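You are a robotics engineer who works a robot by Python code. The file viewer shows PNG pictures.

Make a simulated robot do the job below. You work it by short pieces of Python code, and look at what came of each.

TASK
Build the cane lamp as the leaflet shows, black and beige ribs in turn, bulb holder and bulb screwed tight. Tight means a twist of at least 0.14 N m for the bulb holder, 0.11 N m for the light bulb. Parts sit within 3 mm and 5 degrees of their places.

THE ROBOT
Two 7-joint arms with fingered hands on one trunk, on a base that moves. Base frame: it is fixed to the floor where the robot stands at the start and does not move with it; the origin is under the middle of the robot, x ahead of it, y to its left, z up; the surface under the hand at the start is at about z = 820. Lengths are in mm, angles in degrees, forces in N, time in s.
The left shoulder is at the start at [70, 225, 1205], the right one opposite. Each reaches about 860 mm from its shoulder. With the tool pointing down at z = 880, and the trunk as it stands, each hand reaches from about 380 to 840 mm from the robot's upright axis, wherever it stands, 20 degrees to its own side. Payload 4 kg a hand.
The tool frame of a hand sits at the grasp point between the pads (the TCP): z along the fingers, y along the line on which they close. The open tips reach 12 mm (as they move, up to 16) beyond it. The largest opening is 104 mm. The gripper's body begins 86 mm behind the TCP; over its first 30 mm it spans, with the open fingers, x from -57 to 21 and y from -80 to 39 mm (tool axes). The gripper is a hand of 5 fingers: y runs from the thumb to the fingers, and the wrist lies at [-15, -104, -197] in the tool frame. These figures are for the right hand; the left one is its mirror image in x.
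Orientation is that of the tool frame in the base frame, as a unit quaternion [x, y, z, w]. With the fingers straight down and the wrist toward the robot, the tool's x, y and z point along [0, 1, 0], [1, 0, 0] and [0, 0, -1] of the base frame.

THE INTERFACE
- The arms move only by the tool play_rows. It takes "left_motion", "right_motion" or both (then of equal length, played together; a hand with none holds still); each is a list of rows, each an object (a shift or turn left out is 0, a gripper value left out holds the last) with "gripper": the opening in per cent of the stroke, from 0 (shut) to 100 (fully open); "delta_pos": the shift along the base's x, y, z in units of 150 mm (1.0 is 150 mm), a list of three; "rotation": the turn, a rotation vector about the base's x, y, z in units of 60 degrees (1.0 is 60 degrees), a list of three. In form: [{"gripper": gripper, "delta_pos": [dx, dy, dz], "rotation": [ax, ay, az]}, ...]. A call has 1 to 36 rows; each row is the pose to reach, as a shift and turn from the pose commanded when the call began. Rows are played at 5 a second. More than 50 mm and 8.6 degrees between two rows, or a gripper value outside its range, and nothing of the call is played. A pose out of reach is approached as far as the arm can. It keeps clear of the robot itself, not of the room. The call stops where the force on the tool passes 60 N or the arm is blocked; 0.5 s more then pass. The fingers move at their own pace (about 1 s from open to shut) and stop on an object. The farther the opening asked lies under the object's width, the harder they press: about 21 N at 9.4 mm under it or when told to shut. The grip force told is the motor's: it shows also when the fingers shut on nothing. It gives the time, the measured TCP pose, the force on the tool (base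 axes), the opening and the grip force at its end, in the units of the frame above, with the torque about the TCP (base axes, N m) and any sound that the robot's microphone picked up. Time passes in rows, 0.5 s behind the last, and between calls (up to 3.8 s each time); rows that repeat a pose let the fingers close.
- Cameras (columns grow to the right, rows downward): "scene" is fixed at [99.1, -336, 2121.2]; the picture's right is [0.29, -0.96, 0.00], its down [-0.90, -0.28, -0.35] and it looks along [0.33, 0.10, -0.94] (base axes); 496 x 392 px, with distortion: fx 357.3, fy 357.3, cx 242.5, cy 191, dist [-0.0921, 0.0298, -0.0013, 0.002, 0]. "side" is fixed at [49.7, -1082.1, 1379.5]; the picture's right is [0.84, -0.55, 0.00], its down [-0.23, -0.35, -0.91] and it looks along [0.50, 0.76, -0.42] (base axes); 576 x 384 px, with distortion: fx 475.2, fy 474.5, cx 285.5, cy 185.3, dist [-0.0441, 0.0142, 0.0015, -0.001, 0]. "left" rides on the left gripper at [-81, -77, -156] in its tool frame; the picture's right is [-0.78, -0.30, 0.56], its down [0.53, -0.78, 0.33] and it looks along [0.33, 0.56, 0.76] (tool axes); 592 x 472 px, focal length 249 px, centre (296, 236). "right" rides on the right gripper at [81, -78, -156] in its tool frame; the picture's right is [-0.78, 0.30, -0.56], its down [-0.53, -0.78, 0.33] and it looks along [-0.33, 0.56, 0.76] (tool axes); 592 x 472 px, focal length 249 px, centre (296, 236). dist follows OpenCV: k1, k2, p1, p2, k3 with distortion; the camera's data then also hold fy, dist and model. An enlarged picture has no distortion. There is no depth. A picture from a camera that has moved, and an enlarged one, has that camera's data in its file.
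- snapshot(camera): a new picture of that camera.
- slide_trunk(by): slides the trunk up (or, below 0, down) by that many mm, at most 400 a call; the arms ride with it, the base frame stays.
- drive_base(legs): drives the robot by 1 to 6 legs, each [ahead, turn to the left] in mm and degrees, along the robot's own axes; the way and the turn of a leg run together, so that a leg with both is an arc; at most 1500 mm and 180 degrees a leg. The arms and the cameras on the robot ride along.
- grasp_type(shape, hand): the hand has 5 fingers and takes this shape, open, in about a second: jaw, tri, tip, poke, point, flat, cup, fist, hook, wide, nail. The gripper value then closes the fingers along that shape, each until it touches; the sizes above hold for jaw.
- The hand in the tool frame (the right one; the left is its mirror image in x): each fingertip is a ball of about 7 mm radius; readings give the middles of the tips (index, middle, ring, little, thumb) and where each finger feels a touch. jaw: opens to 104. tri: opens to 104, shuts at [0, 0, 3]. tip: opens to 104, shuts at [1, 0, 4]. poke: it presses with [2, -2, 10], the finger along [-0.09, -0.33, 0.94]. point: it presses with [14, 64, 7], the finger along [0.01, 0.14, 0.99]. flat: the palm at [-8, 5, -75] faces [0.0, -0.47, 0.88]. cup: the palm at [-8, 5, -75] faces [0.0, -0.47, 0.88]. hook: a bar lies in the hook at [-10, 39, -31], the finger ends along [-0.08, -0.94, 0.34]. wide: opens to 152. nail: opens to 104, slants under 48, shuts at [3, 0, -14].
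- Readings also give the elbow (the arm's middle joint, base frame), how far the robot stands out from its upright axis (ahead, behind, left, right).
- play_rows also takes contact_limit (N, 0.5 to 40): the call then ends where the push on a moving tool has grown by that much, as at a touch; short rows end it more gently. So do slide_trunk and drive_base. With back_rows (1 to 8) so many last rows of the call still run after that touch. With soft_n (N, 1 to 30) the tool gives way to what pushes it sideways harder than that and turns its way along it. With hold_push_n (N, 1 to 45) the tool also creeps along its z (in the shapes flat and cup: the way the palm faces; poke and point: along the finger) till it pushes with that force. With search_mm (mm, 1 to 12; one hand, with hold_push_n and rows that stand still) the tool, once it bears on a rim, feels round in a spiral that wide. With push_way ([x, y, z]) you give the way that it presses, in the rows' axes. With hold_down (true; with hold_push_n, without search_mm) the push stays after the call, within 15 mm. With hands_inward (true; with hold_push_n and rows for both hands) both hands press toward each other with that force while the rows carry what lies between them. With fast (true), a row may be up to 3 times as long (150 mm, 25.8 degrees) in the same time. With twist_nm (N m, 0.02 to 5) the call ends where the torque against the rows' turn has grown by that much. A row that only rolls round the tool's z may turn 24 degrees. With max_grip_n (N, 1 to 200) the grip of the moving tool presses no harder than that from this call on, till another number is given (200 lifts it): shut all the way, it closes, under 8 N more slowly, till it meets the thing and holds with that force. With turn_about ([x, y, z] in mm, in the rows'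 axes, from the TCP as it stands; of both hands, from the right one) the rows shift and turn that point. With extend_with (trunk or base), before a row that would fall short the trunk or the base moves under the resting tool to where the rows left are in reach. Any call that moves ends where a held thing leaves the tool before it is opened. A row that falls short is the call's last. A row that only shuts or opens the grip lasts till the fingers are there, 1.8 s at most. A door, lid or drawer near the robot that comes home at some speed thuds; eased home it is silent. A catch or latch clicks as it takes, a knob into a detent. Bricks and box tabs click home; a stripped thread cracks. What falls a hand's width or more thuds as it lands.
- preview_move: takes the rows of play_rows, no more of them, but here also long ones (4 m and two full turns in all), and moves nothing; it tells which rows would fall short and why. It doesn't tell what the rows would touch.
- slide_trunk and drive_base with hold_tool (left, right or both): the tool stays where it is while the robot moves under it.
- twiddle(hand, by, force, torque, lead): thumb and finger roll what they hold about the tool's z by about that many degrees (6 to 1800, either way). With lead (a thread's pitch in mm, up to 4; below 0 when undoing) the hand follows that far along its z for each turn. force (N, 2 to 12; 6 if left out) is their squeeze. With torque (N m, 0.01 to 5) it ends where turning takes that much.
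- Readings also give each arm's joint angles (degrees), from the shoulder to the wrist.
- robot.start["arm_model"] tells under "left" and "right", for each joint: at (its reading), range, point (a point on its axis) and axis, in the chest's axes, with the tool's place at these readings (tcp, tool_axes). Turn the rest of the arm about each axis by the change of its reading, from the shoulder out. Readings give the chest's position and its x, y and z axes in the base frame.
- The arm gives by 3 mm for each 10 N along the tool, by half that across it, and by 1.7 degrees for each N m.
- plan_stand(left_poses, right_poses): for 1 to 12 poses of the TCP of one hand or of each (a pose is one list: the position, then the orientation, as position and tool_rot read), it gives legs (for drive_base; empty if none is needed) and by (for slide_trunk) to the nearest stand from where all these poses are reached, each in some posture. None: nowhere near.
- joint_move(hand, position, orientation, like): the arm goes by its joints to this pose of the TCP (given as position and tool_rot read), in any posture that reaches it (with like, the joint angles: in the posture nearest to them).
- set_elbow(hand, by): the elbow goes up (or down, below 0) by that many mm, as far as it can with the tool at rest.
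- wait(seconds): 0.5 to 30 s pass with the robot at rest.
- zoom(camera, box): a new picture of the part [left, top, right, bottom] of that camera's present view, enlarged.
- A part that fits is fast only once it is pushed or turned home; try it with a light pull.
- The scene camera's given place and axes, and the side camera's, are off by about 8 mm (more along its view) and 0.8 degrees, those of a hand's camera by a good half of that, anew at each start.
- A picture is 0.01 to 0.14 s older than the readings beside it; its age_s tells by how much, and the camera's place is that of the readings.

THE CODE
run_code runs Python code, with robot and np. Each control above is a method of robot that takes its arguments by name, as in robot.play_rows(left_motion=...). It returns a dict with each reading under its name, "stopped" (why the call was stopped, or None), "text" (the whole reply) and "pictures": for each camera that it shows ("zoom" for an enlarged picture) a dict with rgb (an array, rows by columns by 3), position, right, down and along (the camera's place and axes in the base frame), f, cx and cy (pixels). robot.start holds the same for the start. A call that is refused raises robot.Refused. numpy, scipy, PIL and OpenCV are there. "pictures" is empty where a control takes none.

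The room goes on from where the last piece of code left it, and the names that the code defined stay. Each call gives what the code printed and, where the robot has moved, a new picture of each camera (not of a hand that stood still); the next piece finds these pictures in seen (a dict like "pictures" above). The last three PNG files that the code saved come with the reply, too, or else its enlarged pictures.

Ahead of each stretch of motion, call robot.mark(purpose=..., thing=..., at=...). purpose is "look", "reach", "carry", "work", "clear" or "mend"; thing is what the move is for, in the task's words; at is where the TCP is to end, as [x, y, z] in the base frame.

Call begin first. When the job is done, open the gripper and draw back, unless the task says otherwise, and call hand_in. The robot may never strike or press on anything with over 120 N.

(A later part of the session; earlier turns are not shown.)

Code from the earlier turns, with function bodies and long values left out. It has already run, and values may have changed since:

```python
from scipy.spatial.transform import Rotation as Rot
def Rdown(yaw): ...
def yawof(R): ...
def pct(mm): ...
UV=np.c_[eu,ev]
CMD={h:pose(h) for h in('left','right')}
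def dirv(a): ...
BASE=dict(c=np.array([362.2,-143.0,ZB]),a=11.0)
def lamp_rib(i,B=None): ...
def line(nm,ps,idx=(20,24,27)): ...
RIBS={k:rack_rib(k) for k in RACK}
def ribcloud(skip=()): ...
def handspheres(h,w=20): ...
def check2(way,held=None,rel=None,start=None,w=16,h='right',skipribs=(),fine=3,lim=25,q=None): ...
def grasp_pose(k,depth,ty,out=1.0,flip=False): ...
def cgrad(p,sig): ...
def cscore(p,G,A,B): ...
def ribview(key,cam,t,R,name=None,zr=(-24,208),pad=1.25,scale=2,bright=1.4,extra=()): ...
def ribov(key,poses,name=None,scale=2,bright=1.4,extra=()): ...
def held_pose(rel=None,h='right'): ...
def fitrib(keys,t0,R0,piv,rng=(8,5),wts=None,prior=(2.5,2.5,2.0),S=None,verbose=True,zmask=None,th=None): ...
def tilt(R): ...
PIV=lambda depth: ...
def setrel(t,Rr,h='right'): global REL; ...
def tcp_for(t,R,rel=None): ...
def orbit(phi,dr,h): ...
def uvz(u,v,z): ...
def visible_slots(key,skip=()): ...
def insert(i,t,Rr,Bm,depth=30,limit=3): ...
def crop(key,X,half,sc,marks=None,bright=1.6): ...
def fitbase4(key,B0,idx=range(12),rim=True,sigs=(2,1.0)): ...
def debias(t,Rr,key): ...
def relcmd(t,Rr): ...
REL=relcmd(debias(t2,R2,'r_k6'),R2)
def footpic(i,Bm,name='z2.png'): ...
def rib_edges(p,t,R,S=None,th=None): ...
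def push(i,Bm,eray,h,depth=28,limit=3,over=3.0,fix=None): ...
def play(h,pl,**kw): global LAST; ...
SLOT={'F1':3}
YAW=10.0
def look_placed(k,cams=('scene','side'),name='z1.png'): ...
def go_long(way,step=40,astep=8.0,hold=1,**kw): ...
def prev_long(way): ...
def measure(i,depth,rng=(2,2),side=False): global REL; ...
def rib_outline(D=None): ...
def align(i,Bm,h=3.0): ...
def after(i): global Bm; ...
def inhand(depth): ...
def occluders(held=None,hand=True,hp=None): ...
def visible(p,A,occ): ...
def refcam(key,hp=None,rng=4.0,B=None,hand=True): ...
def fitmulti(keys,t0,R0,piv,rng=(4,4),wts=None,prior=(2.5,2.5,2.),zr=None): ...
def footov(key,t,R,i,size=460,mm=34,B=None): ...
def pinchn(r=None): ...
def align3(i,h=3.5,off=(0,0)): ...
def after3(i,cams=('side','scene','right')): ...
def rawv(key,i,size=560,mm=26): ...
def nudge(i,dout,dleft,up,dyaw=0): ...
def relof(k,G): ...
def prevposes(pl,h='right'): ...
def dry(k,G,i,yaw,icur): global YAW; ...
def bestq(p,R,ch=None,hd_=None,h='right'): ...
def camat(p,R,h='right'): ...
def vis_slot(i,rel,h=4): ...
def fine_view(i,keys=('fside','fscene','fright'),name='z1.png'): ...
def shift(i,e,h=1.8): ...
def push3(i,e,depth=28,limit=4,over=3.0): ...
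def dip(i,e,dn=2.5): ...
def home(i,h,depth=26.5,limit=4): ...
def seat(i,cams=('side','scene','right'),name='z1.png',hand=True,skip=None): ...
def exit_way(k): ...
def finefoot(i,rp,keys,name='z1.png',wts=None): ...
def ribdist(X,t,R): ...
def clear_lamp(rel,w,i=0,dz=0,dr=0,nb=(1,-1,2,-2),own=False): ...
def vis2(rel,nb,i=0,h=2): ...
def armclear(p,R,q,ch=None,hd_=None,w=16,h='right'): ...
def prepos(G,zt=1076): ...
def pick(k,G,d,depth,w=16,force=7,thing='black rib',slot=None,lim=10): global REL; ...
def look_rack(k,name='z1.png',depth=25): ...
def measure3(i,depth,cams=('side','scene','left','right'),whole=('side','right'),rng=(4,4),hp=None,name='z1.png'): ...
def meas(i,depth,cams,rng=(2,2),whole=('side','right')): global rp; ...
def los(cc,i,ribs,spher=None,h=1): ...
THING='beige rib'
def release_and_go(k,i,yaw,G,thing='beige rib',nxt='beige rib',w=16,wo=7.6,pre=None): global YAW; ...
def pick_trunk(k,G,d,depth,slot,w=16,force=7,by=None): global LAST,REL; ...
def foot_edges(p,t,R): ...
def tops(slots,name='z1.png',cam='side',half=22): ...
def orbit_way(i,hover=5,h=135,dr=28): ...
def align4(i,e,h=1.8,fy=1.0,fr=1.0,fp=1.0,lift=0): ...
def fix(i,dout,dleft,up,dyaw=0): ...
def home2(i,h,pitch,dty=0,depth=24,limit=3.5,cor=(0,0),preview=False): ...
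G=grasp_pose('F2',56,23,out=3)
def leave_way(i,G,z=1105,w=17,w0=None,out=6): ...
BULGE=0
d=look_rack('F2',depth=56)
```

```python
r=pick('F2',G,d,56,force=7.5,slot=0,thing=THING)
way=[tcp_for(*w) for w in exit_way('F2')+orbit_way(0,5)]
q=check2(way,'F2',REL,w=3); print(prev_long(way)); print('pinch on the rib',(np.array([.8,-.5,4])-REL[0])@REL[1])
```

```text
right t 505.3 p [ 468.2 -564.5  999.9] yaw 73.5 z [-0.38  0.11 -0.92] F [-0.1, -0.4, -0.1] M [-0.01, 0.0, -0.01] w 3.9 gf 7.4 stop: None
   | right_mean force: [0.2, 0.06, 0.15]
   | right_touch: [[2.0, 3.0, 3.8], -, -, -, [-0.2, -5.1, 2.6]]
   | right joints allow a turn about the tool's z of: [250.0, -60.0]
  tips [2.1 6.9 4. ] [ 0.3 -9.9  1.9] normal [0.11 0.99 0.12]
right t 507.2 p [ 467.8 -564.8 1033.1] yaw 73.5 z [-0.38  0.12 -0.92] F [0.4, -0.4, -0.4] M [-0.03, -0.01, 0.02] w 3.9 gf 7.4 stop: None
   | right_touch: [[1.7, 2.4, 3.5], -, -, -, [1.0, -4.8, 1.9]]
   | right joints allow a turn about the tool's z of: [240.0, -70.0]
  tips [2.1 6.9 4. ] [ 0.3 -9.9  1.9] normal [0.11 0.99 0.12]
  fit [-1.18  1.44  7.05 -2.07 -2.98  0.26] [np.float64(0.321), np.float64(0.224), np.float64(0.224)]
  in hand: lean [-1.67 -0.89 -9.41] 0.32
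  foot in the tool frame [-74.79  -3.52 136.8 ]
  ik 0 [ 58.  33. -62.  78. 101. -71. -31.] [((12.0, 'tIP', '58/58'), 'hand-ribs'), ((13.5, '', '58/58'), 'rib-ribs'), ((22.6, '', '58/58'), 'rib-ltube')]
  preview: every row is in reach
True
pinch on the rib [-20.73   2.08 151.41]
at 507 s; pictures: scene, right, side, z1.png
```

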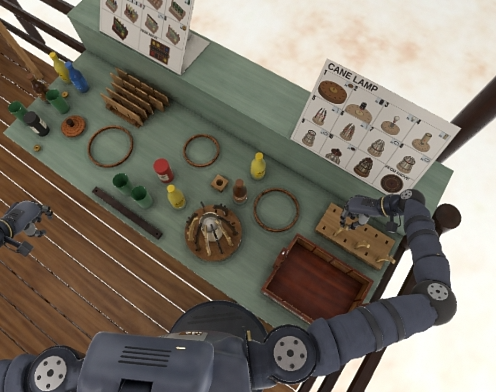

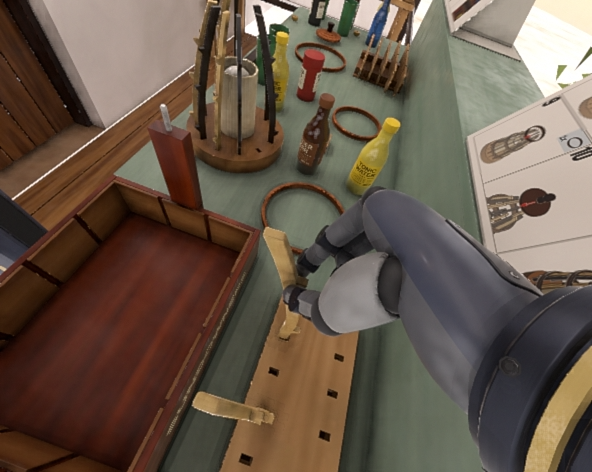

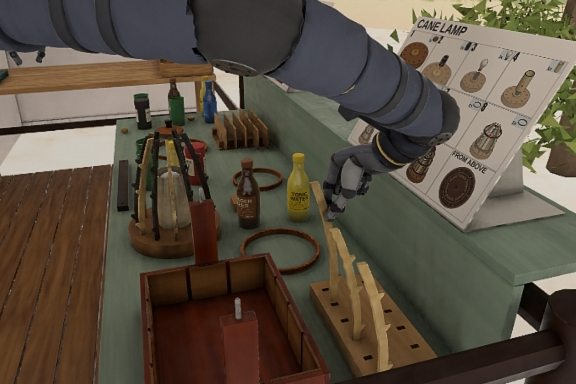

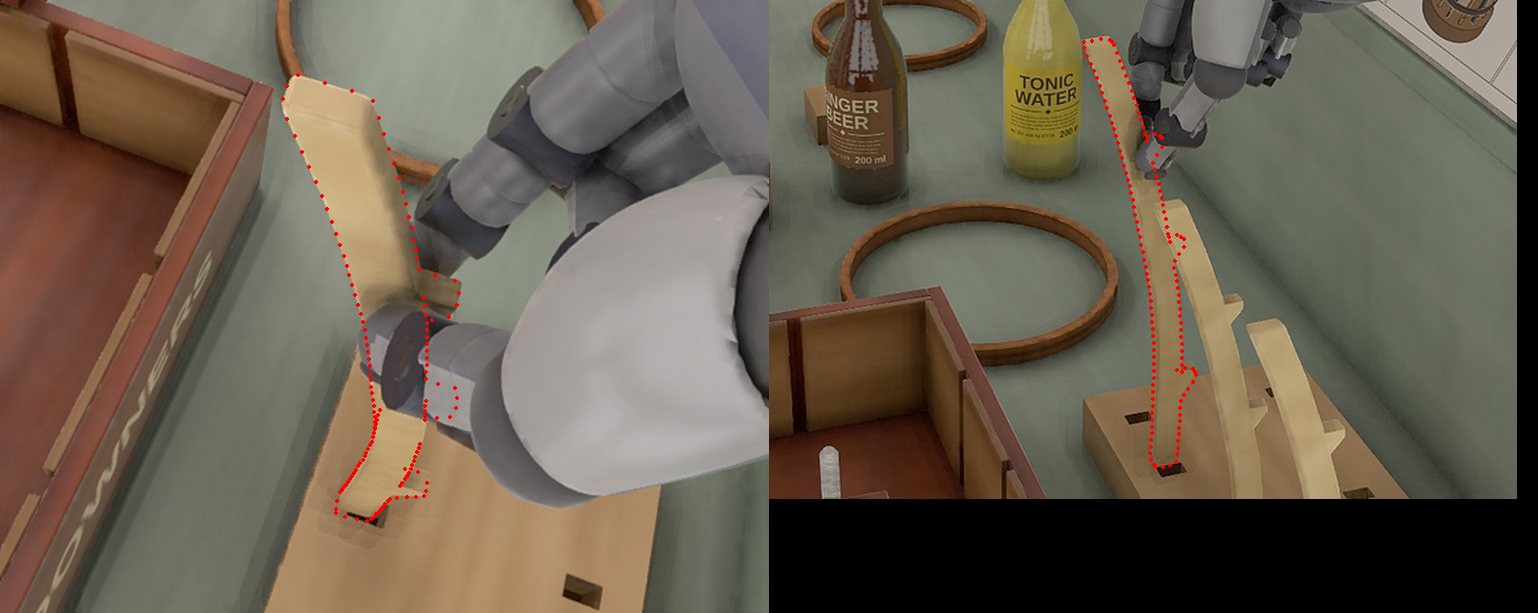

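```python
TH=3.3; inhand(56)
way=[tcp_for(*w) for w in exit_way('F2')+orbit_way(0,5)]
if prev_long(way):
    r=go_long(way); print(r['right_joint angles']); pinchn()
    e=meas(0,56,('scene','left','right'),rng=(6,4))
```

```text
fit [ 0.03 -0.05  0.67  0.12  0.24 -0.38] [np.float64(0.33), np.float64(0.33), np.float64(0.324)]
  in hand: lean [-1.63 -0.84 -8.74] 0.33
  foot in the tool frame [-75.09  -2.87 137.09]
  preview: every row is in reach
right t 511.9 p [ 422.  -129.2 1034.2] yaw 93.3 z [-0.37 -0.01 -0.93] F [0.2, -1.0, -0.6] M [0.0, 0.01, -0.01] w 3.8 gf 7.2 stop: None
   | right_touch: [[1.7, 1.9, 3.8], -, -, -, [0.8, -4.7, 2.7]]
   | right joints allow a turn about the tool's z of: [200.0, -70.0]
[77.3, 35.5, -96.5, 77.3, 125.1, -52.9, -39.2]
  tips [2.1 6.9 4. ] [ 1.1 -9.9  2. ] normal [0.06 0.99 0.12]
   scene [-0.1  0.1] 0.47 46;   left [-0.8 -1.6] 0.53 20;   right [-0.9  0.2] 0.45 12;  fit [-0.46  0.37 -4.31  1.46  0.71  0.59] [0.294, 0.294, 0.251]
  foot (out,left,up) [ 0.16 -3.39  4.63] lean [-0.05 -0.8   6.73] az wanted 11.0
     fscene slot shift [-0.3  0.1] 44     fleft slot shift [-0.1  0.1] 48     fright slot shift [0 0] 31
  fine [ 0.56 -0.64  2.14] foot (out,left,up) [ 0.73 -4.02  7.47]
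  along the sight [ 1.77 -2.36] sight slope [-0.14 -0.22]
at 512 s; pictures: scene, right, side, z2.png, z1.png
```

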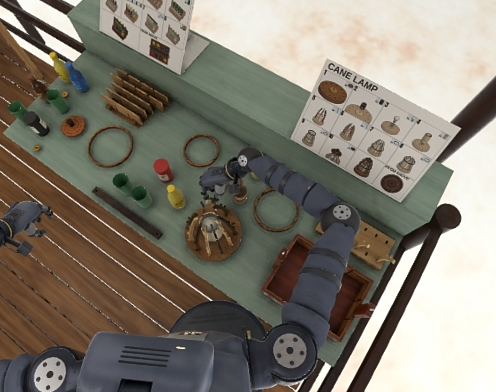

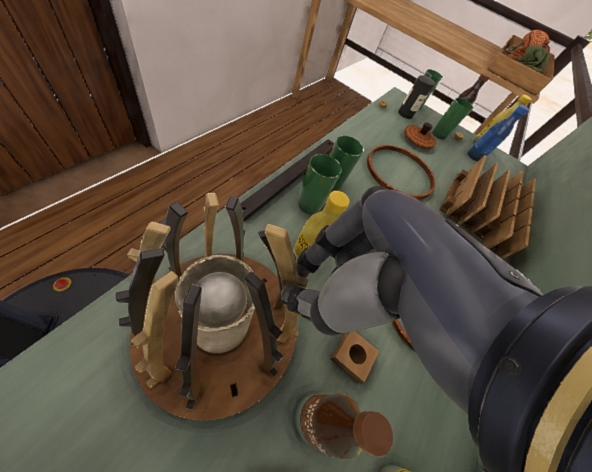

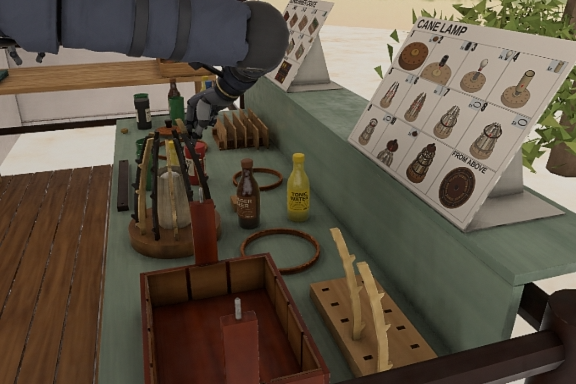

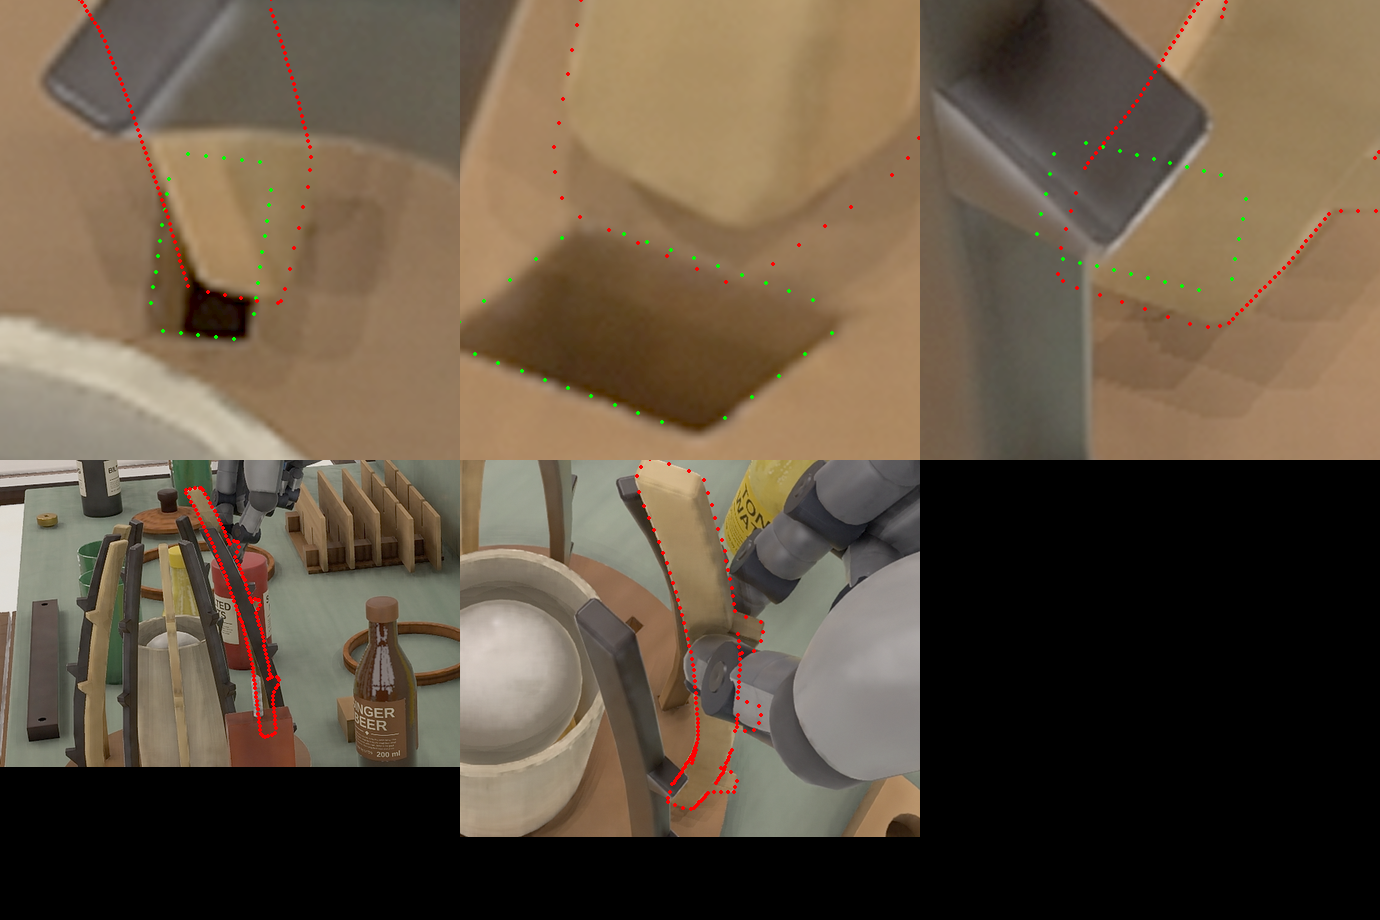

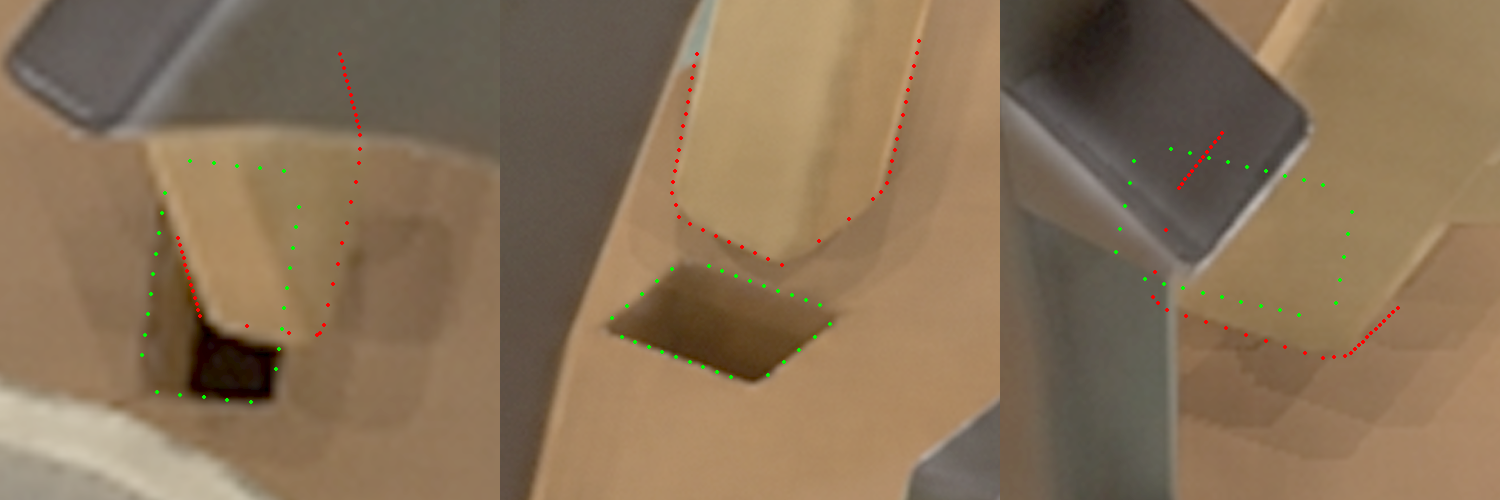

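```python
r=align4(0,(.5,-3.9,7.2),2.0); pinchn()
t,Rr=held_pose(); setrel(t+[0,0,1.8],Rr)
e=meas(0,56,('scene','left','right'),rng=(5,2))
```

```text
right t 513.2 p [ 423.3 -129.5 1029.5] yaw 97.5 z [-0.37 -0.02 -0.93] F [-0.2, 0.4, 0.6] M [-0.01, -0.01, 0.03] w 4.0 gf 7.8 stop: None
   | right_touch: [[1.2, 1.8, 4.5], -, -, -, [0.9, -4.8, 3.2]]
   | right joints allow a turn about the tool's z of: [200.0, -60.0]
  tips [2.1 6.9 4. ] [ 1.1 -9.9  2. ] normal [0.06 0.99 0.12]
   scene [-0.2  0.1] 0.49 56;   left [-0.8 -1.6] 0.47 20;   right [-0.9 -1.4] 0.44 22;  fit [ 0.38 -0.24 -1.92 -2.58  0.94  0.32] [0.315, 0.314, 0.245]
  foot (out,left,up) [-0.41  2.04  2.09] lean [0.08 0.64 9.05] az wanted 11.0
     fscene slot shift [-0.1  0.1] 47     fleft slot shift [-0. -0.] 44     fright slot shift [ 0.3 -0.9] 34
  fine [ 0.52 -0.75 -0.62] foot (out,left,up) [0.11 1.28 2.17]
  along the sight [0.38 1.79] sight slope [-0.13 -0.24]
at 513 s; pictures: scene, right, side, z2.png, z1.png
```

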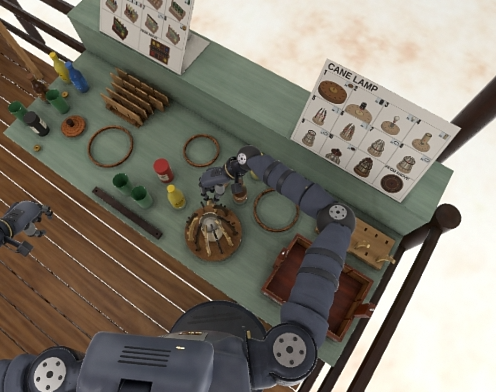

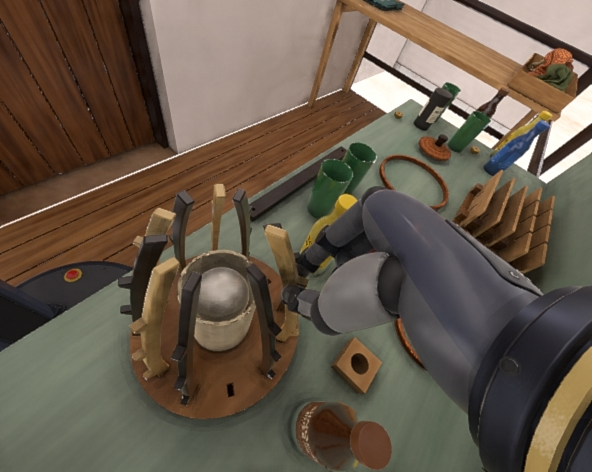

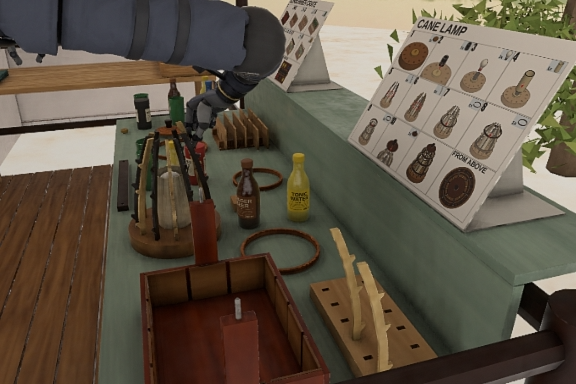

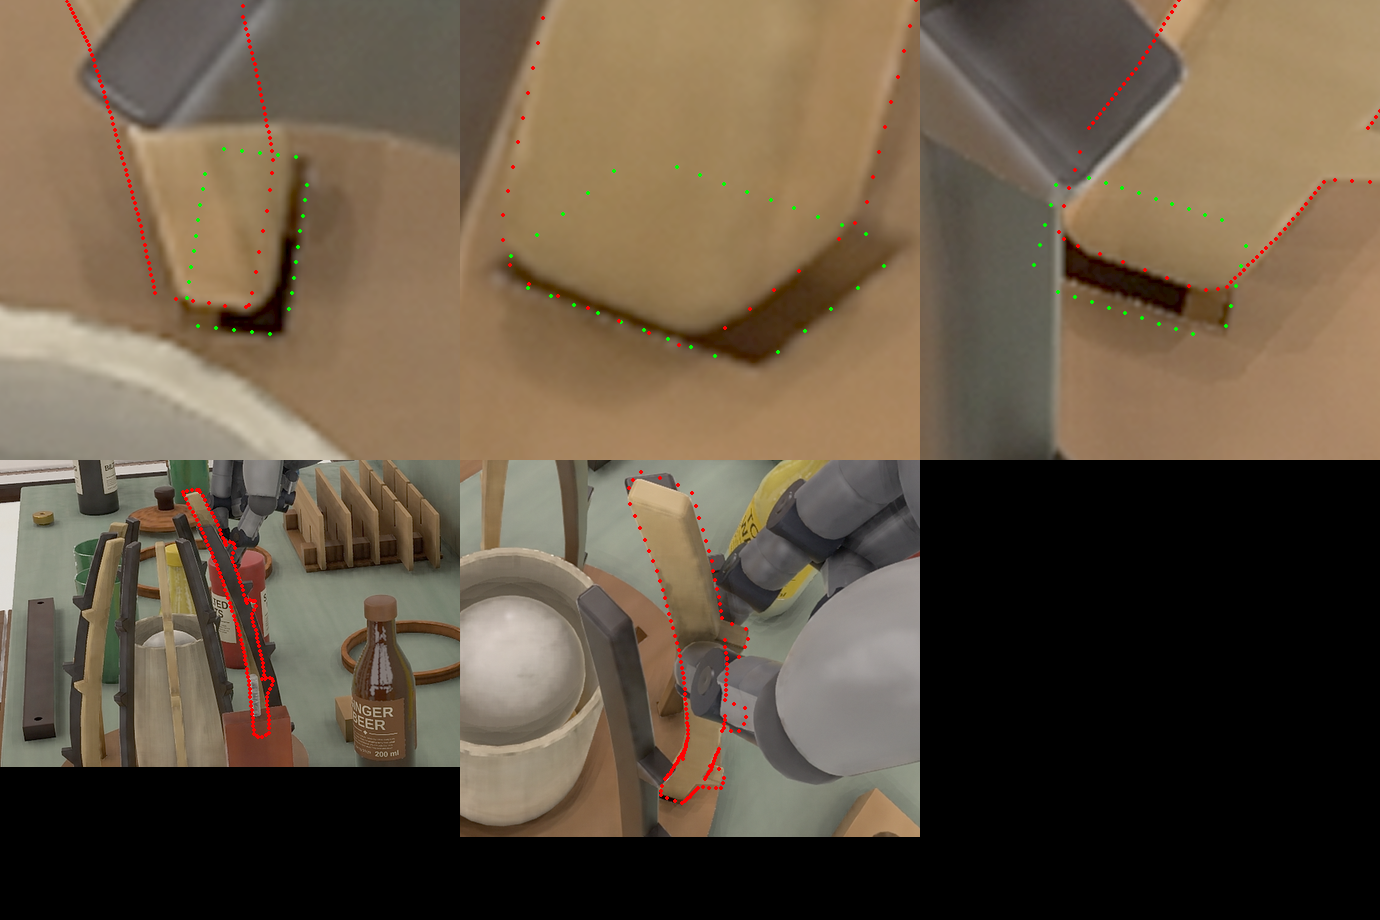

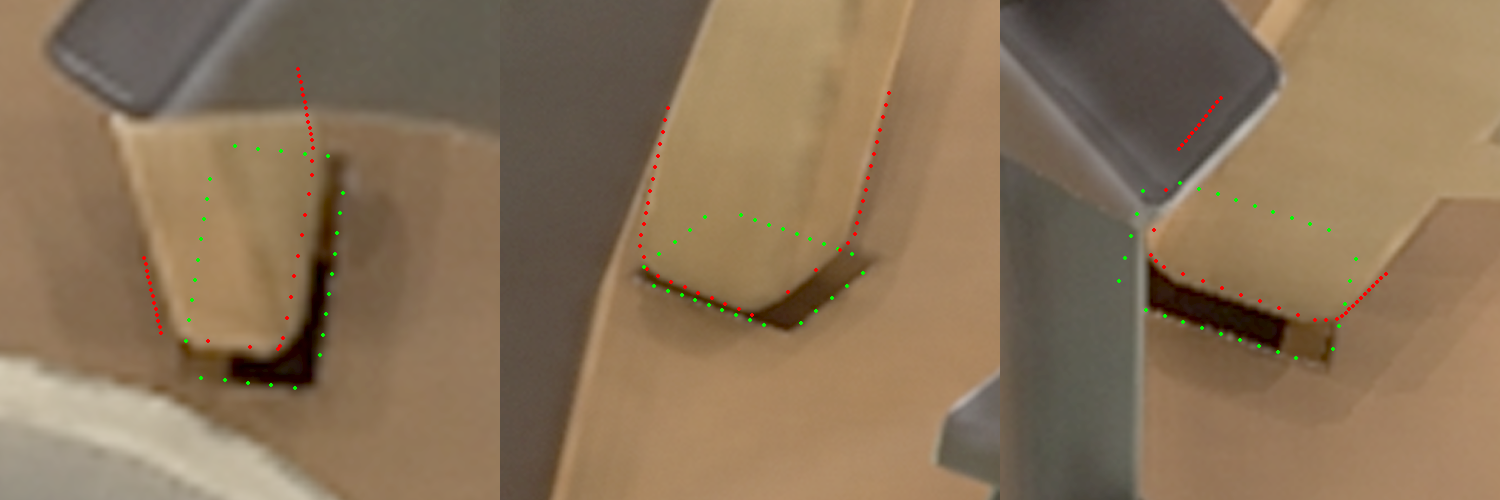

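```python
r=shift(0,(0.1,0.75,2.0),h=0.7); pinchn()
e=meas(0,56,('scene','left','right'),rng=(3,1))
```

```text
right t 514.1 p [ 421.7 -130.6 1028. ] yaw 97.5 z [-0.37 -0.02 -0.93] F [0.0, -0.5, 0.0] M [-0.02, 0.01, 0.02] w 4.0 gf 7.4 stop: None
   | right_touch: [[1.6, 2.5, 4.6], -, -, -, [1.3, -5.4, 2.7]]
   | right joints allow a turn about the tool's z of: [200.0, -60.0]
  tips [2.1 6.9 4. ] [ 1.1 -9.9  2. ] normal [0.06 0.99 0.12]
   scene [-0.2  0.1] 0.49 54;   left [-1.1 -1.2] 0.42 18;   right [-0.7 -0.3] 0.42 25;  fit [0.2  0.07 0.91 1.78 0.07 1.49] [0.321, 0.321, 0.321]
  foot (out,left,up) [-0.61  2.28  2.06] lean [0.02 0.84 9.96] az wanted 11.0
     fscene slot shift [-0.1  0.1] 47     fleft slot shift [-0. -0.] 44     fright slot shift [ 0.5 -0.9] 35
  fine [ 0.57 -0.6  -1.13] foot (out,left,up) [-0.03  1.67  1.63]
  along the sight [0.17 2.05] sight slope [-0.12 -0.24]
at 514 s; pictures: scene, side, z2.png, z1.png
```

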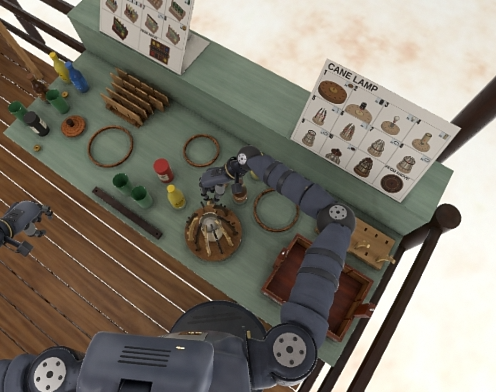

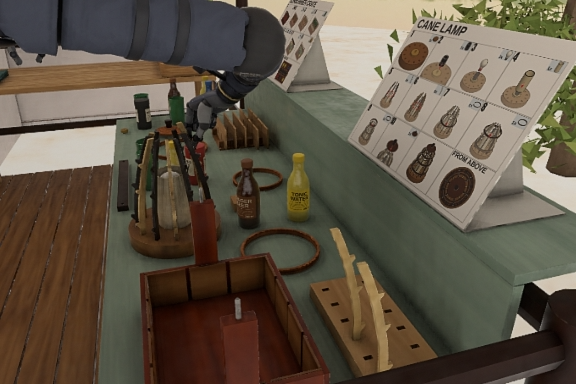

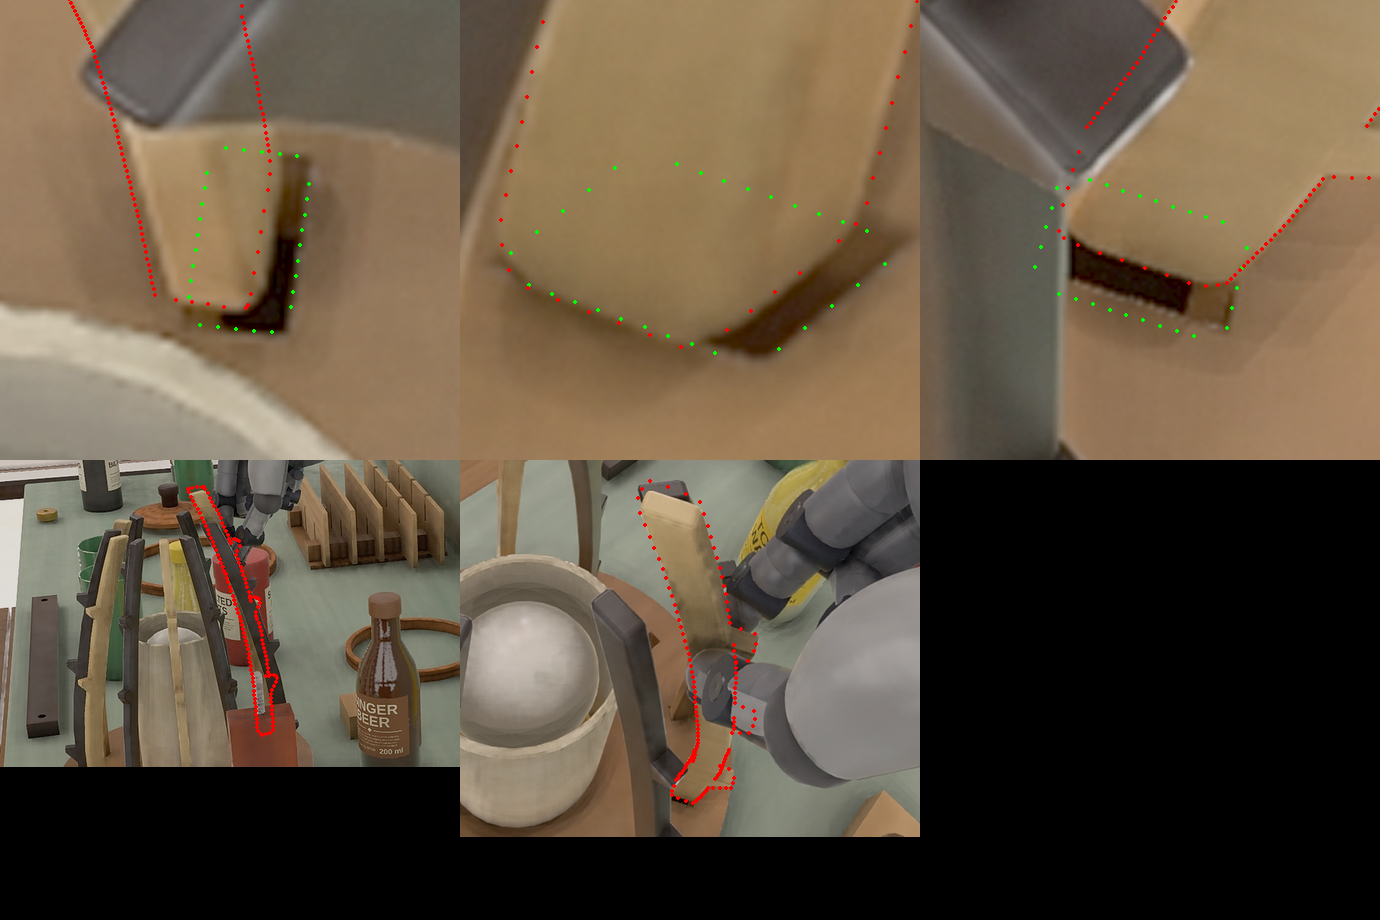

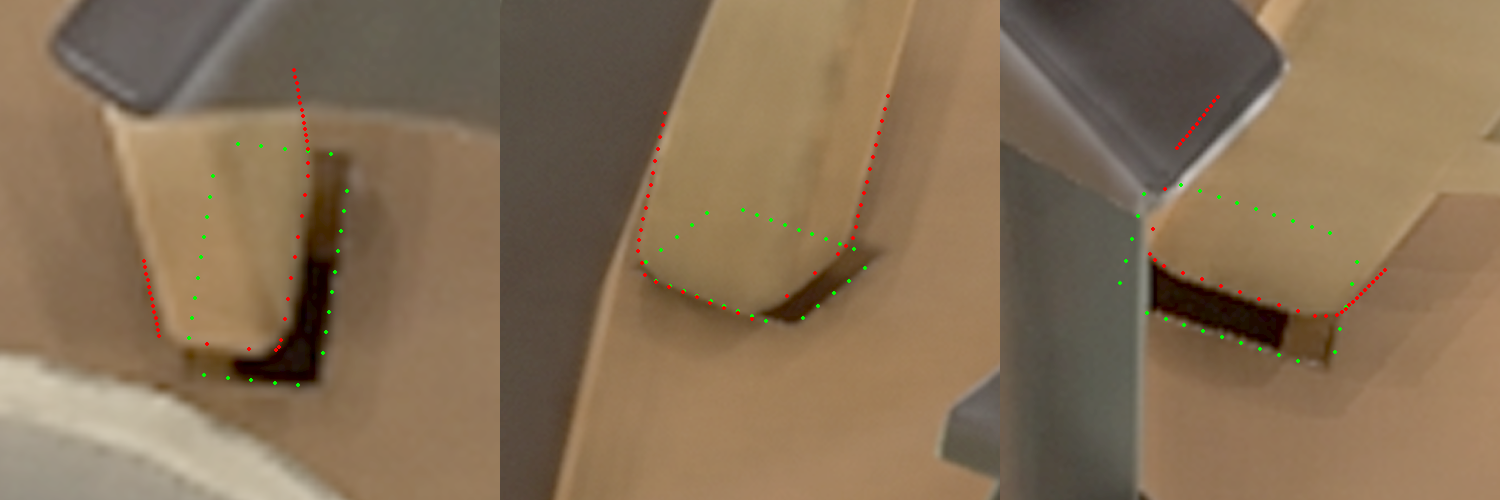

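```python
r=shift(0,(0,1.4,1.4),h=1.4); pinchn()
e=meas(0,56,('scene','left','right'),rng=(3,1))
```

```text
right t 514.8 p [ 423.1 -132.8 1027.9] yaw 97.5 z [-0.37 -0.02 -0.93] F [-0.8, -0.2, -0.6] M [0.02, 0.0, -0.01] w 3.9 gf 7.5 stop: None
   | right_touch: [[1.6, 1.0, 3.3], -, -, -, [1.0, -4.6, 2.5]]
   | right joints allow a turn about the tool's z of: [200.0, -60.0]
  tips [2.1 6.9 4. ] [ 1.1 -9.9  2. ] normal [0.06 0.99 0.12]
   scene [-0.1  0.1] 0.47 49;   left [-1.1 -1.3] 0.43 20;   right [-0.6 -2.3] 0.44 16;  fit [ 0.32 -0.27  0.49 -1.76  0.56 -0.86] [0.314, 0.314, 0.314]
  foot (out,left,up) [-0.57  1.63  1.25] lean [ 0.29  1.16 10.45] az wanted 11.0
     fscene slot shift [-0.1  0.1] 47     fleft slot shift [-0.1 -0. ] 45     fright slot shift [-0.  -0.1] 38
  fine [ 0.22 -0.18 -0.56] foot (out,left,up) [-0.35  1.43  1.39]
  along the sight [-0.17  1.77] sight slope [-0.13 -0.24]
at 515 s; pictures: scene, side, z2.png, z1.png
```

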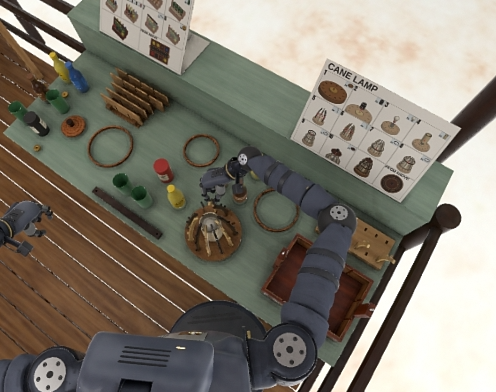

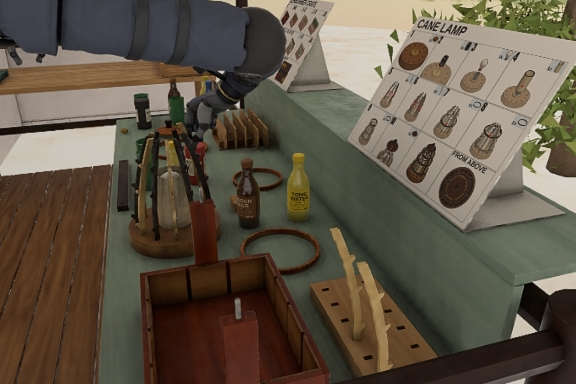

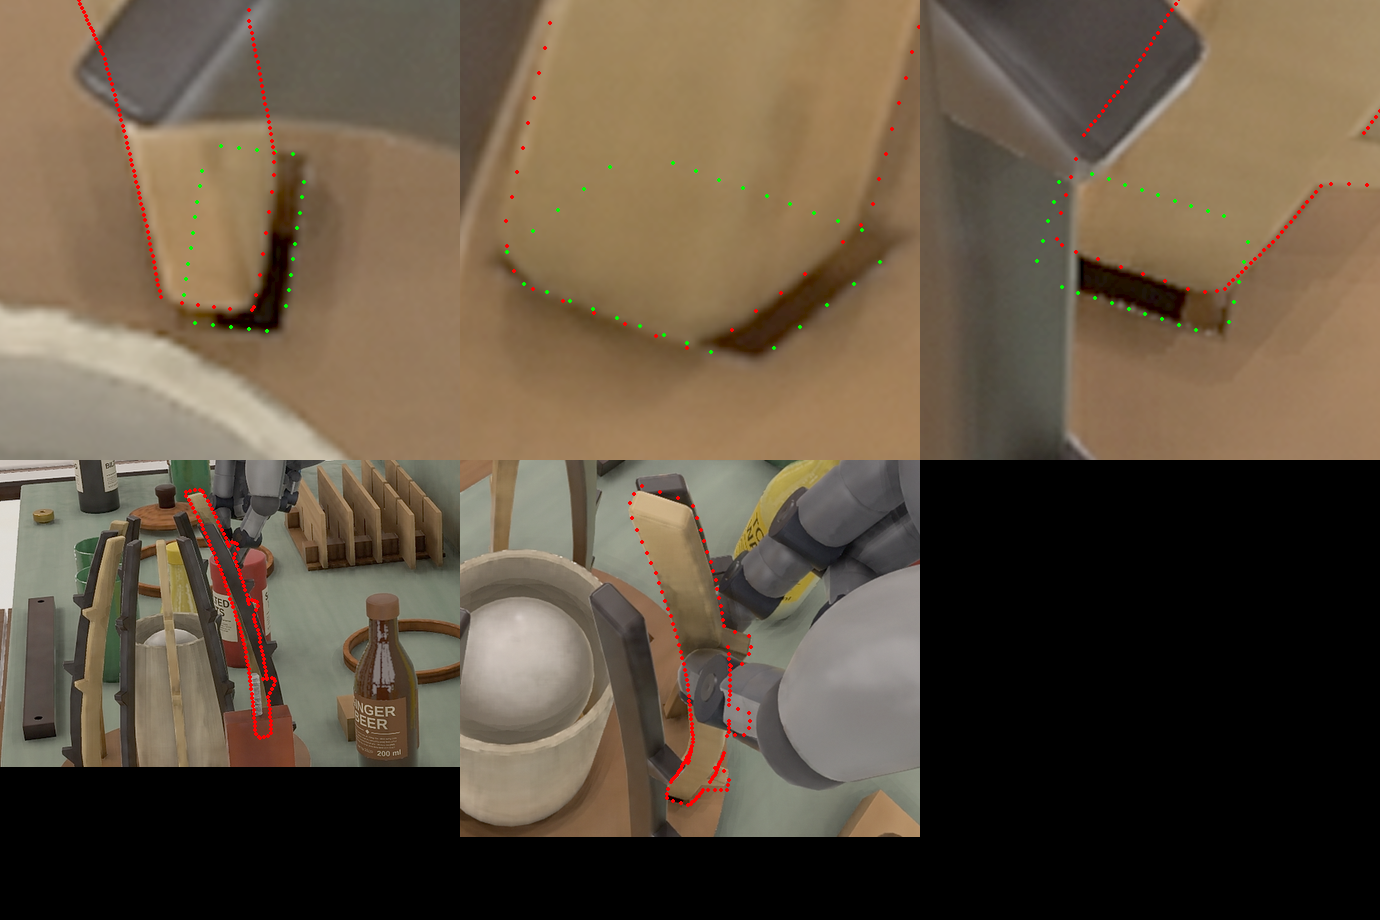

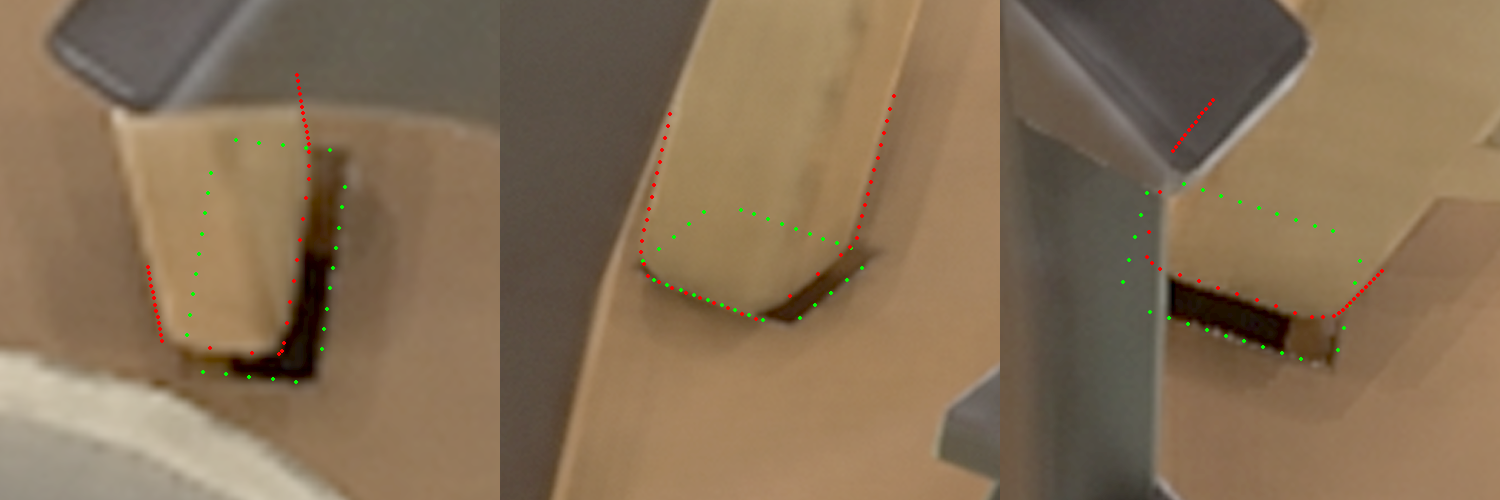

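```python
p,R=CMD['right']; r=play('right',[(p+[0,0,1.5],R,None)]*2); pinchn()
e=meas(0,56,('scene','left','right'),rng=(3,1))
```

```text
right t 515.3 p [ 421.6 -131.2 1029.6] yaw 97.5 z [-0.37 -0.02 -0.93] F [-0.6, 0.3, 0.4] M [0.01, 0.01, 0.03] w 3.9 gf 7.8 stop: None
   | right_touch: [[1.7, 1.6, 3.2], -, -, -, [0.8, -5.3, 2.8]]
   | right joints allow a turn about the tool's z of: [200.0, -60.0]
  tips [2.1 6.9 4. ] [ 1.1 -9.9  2. ] normal [0.06 0.99 0.12]
   scene [-0.2  0.1] 0.47 55;   left [-0.8 -1.7] 0.45 12;   right [-0.8  1.1] 0.4 28;  fit [-0.71  0.24  1.01  2.52 -1.43 -0.03] [0.316, 0.316, 0.315]
  foot (out,left,up) [0.05 0.31 2.78] lean [ 0.07  0.44 11.46] az wanted 11.0
     fscene slot shift [-0.1  0.2] 45     fleft slot shift [-0. -0.] 45     fright slot shift [ 0.8 -0.9] 41
  fine [ 0.21 -0.09 -0.59] foot (out,left,up) [0.25 0.21 2.89]
  along the sight [0.61 0.92] sight slope [-0.12 -0.24]
at 515 s; pictures: scene, side, z2.png, z1.png
```

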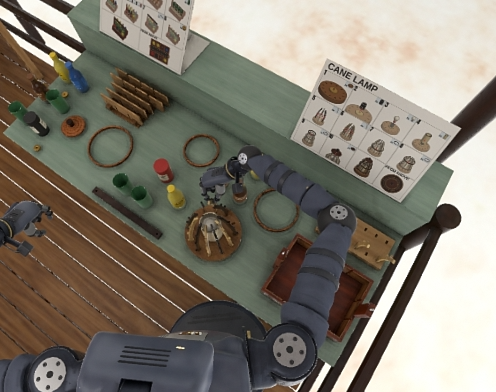

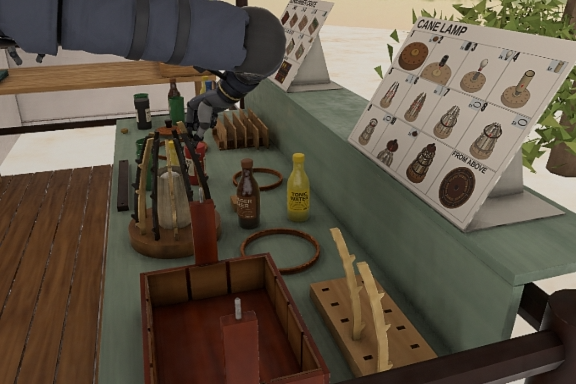

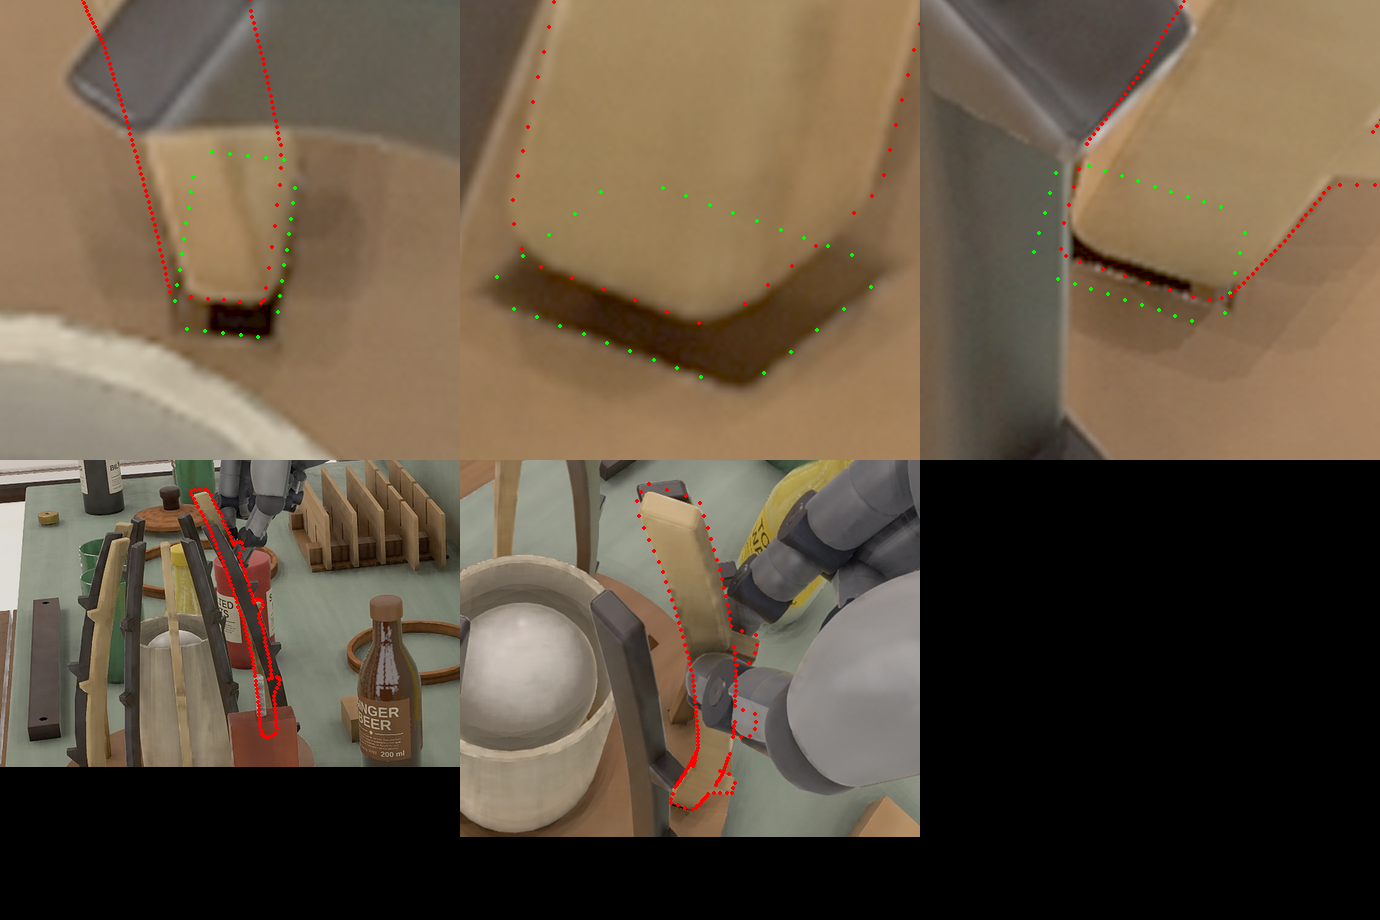

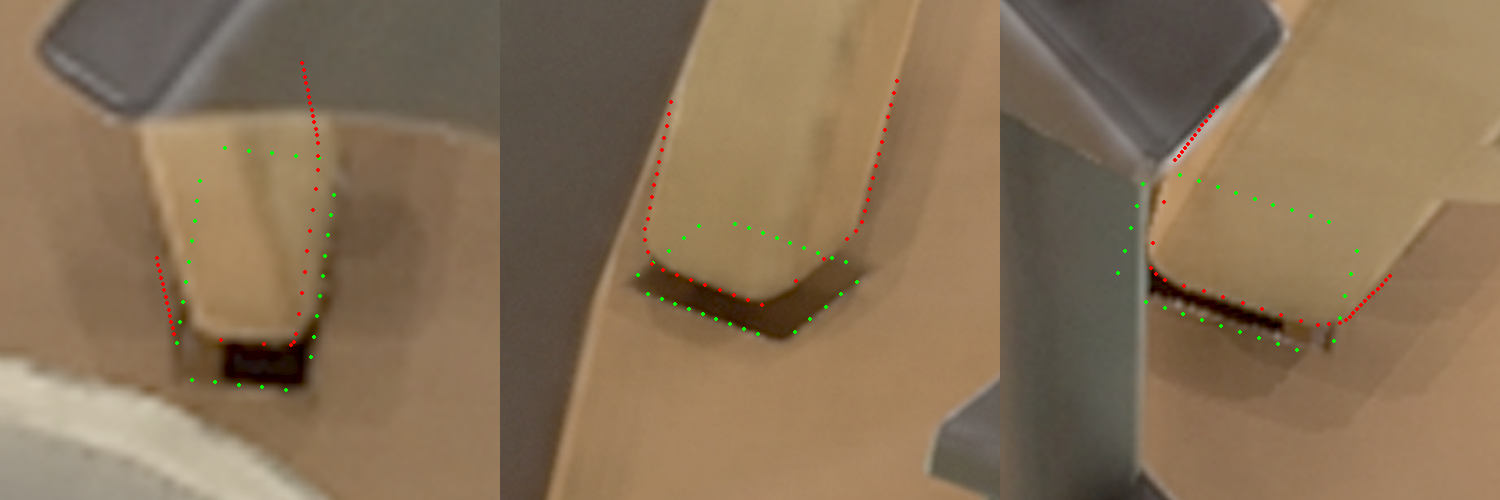

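```python
robot.mark(purpose='work',thing=THING,at=tcp_for(*lamp_rib(0))[0].tolist())
r,dd=push3(0,(.2,-.25,2.9),depth=24,limit=3.5); x=seat(0,cams=('scene','left','right'))
```

```text
right t 518.4 p [ 423.7 -130.8 1008.1] yaw 97.6 z [-0.37 -0.02 -0.93] F [-0.6, 0.6, 0.1] M [0.0, -0.02, -0.01] w 3.9 gf 7.8 stop: stopped in row 12 (right hand): the force on the tool changed by as much as was asked; the commanded pose now lies on the row's line, as far along as the tool got
   | right_touch: [[2.2, 1.6, 4.0], -, -, -, [0.8, -5.6, 2.6]]
   | right joints allow a turn about the tool's z of: [200.0, -60.0]
   | stopped in row 12 (right hand): the force on the tool changed by as much as was asked; the commanded pose now lies on the row's line, as far along as the tool got
  foot is about 18.6 mm into the slot
  slot 0 off (out,left,up) [-0.43  0.08  4.85] lean [-0.28  0.55 11.  ]
at 518 s; pictures: scene, right, side, z1.png
```

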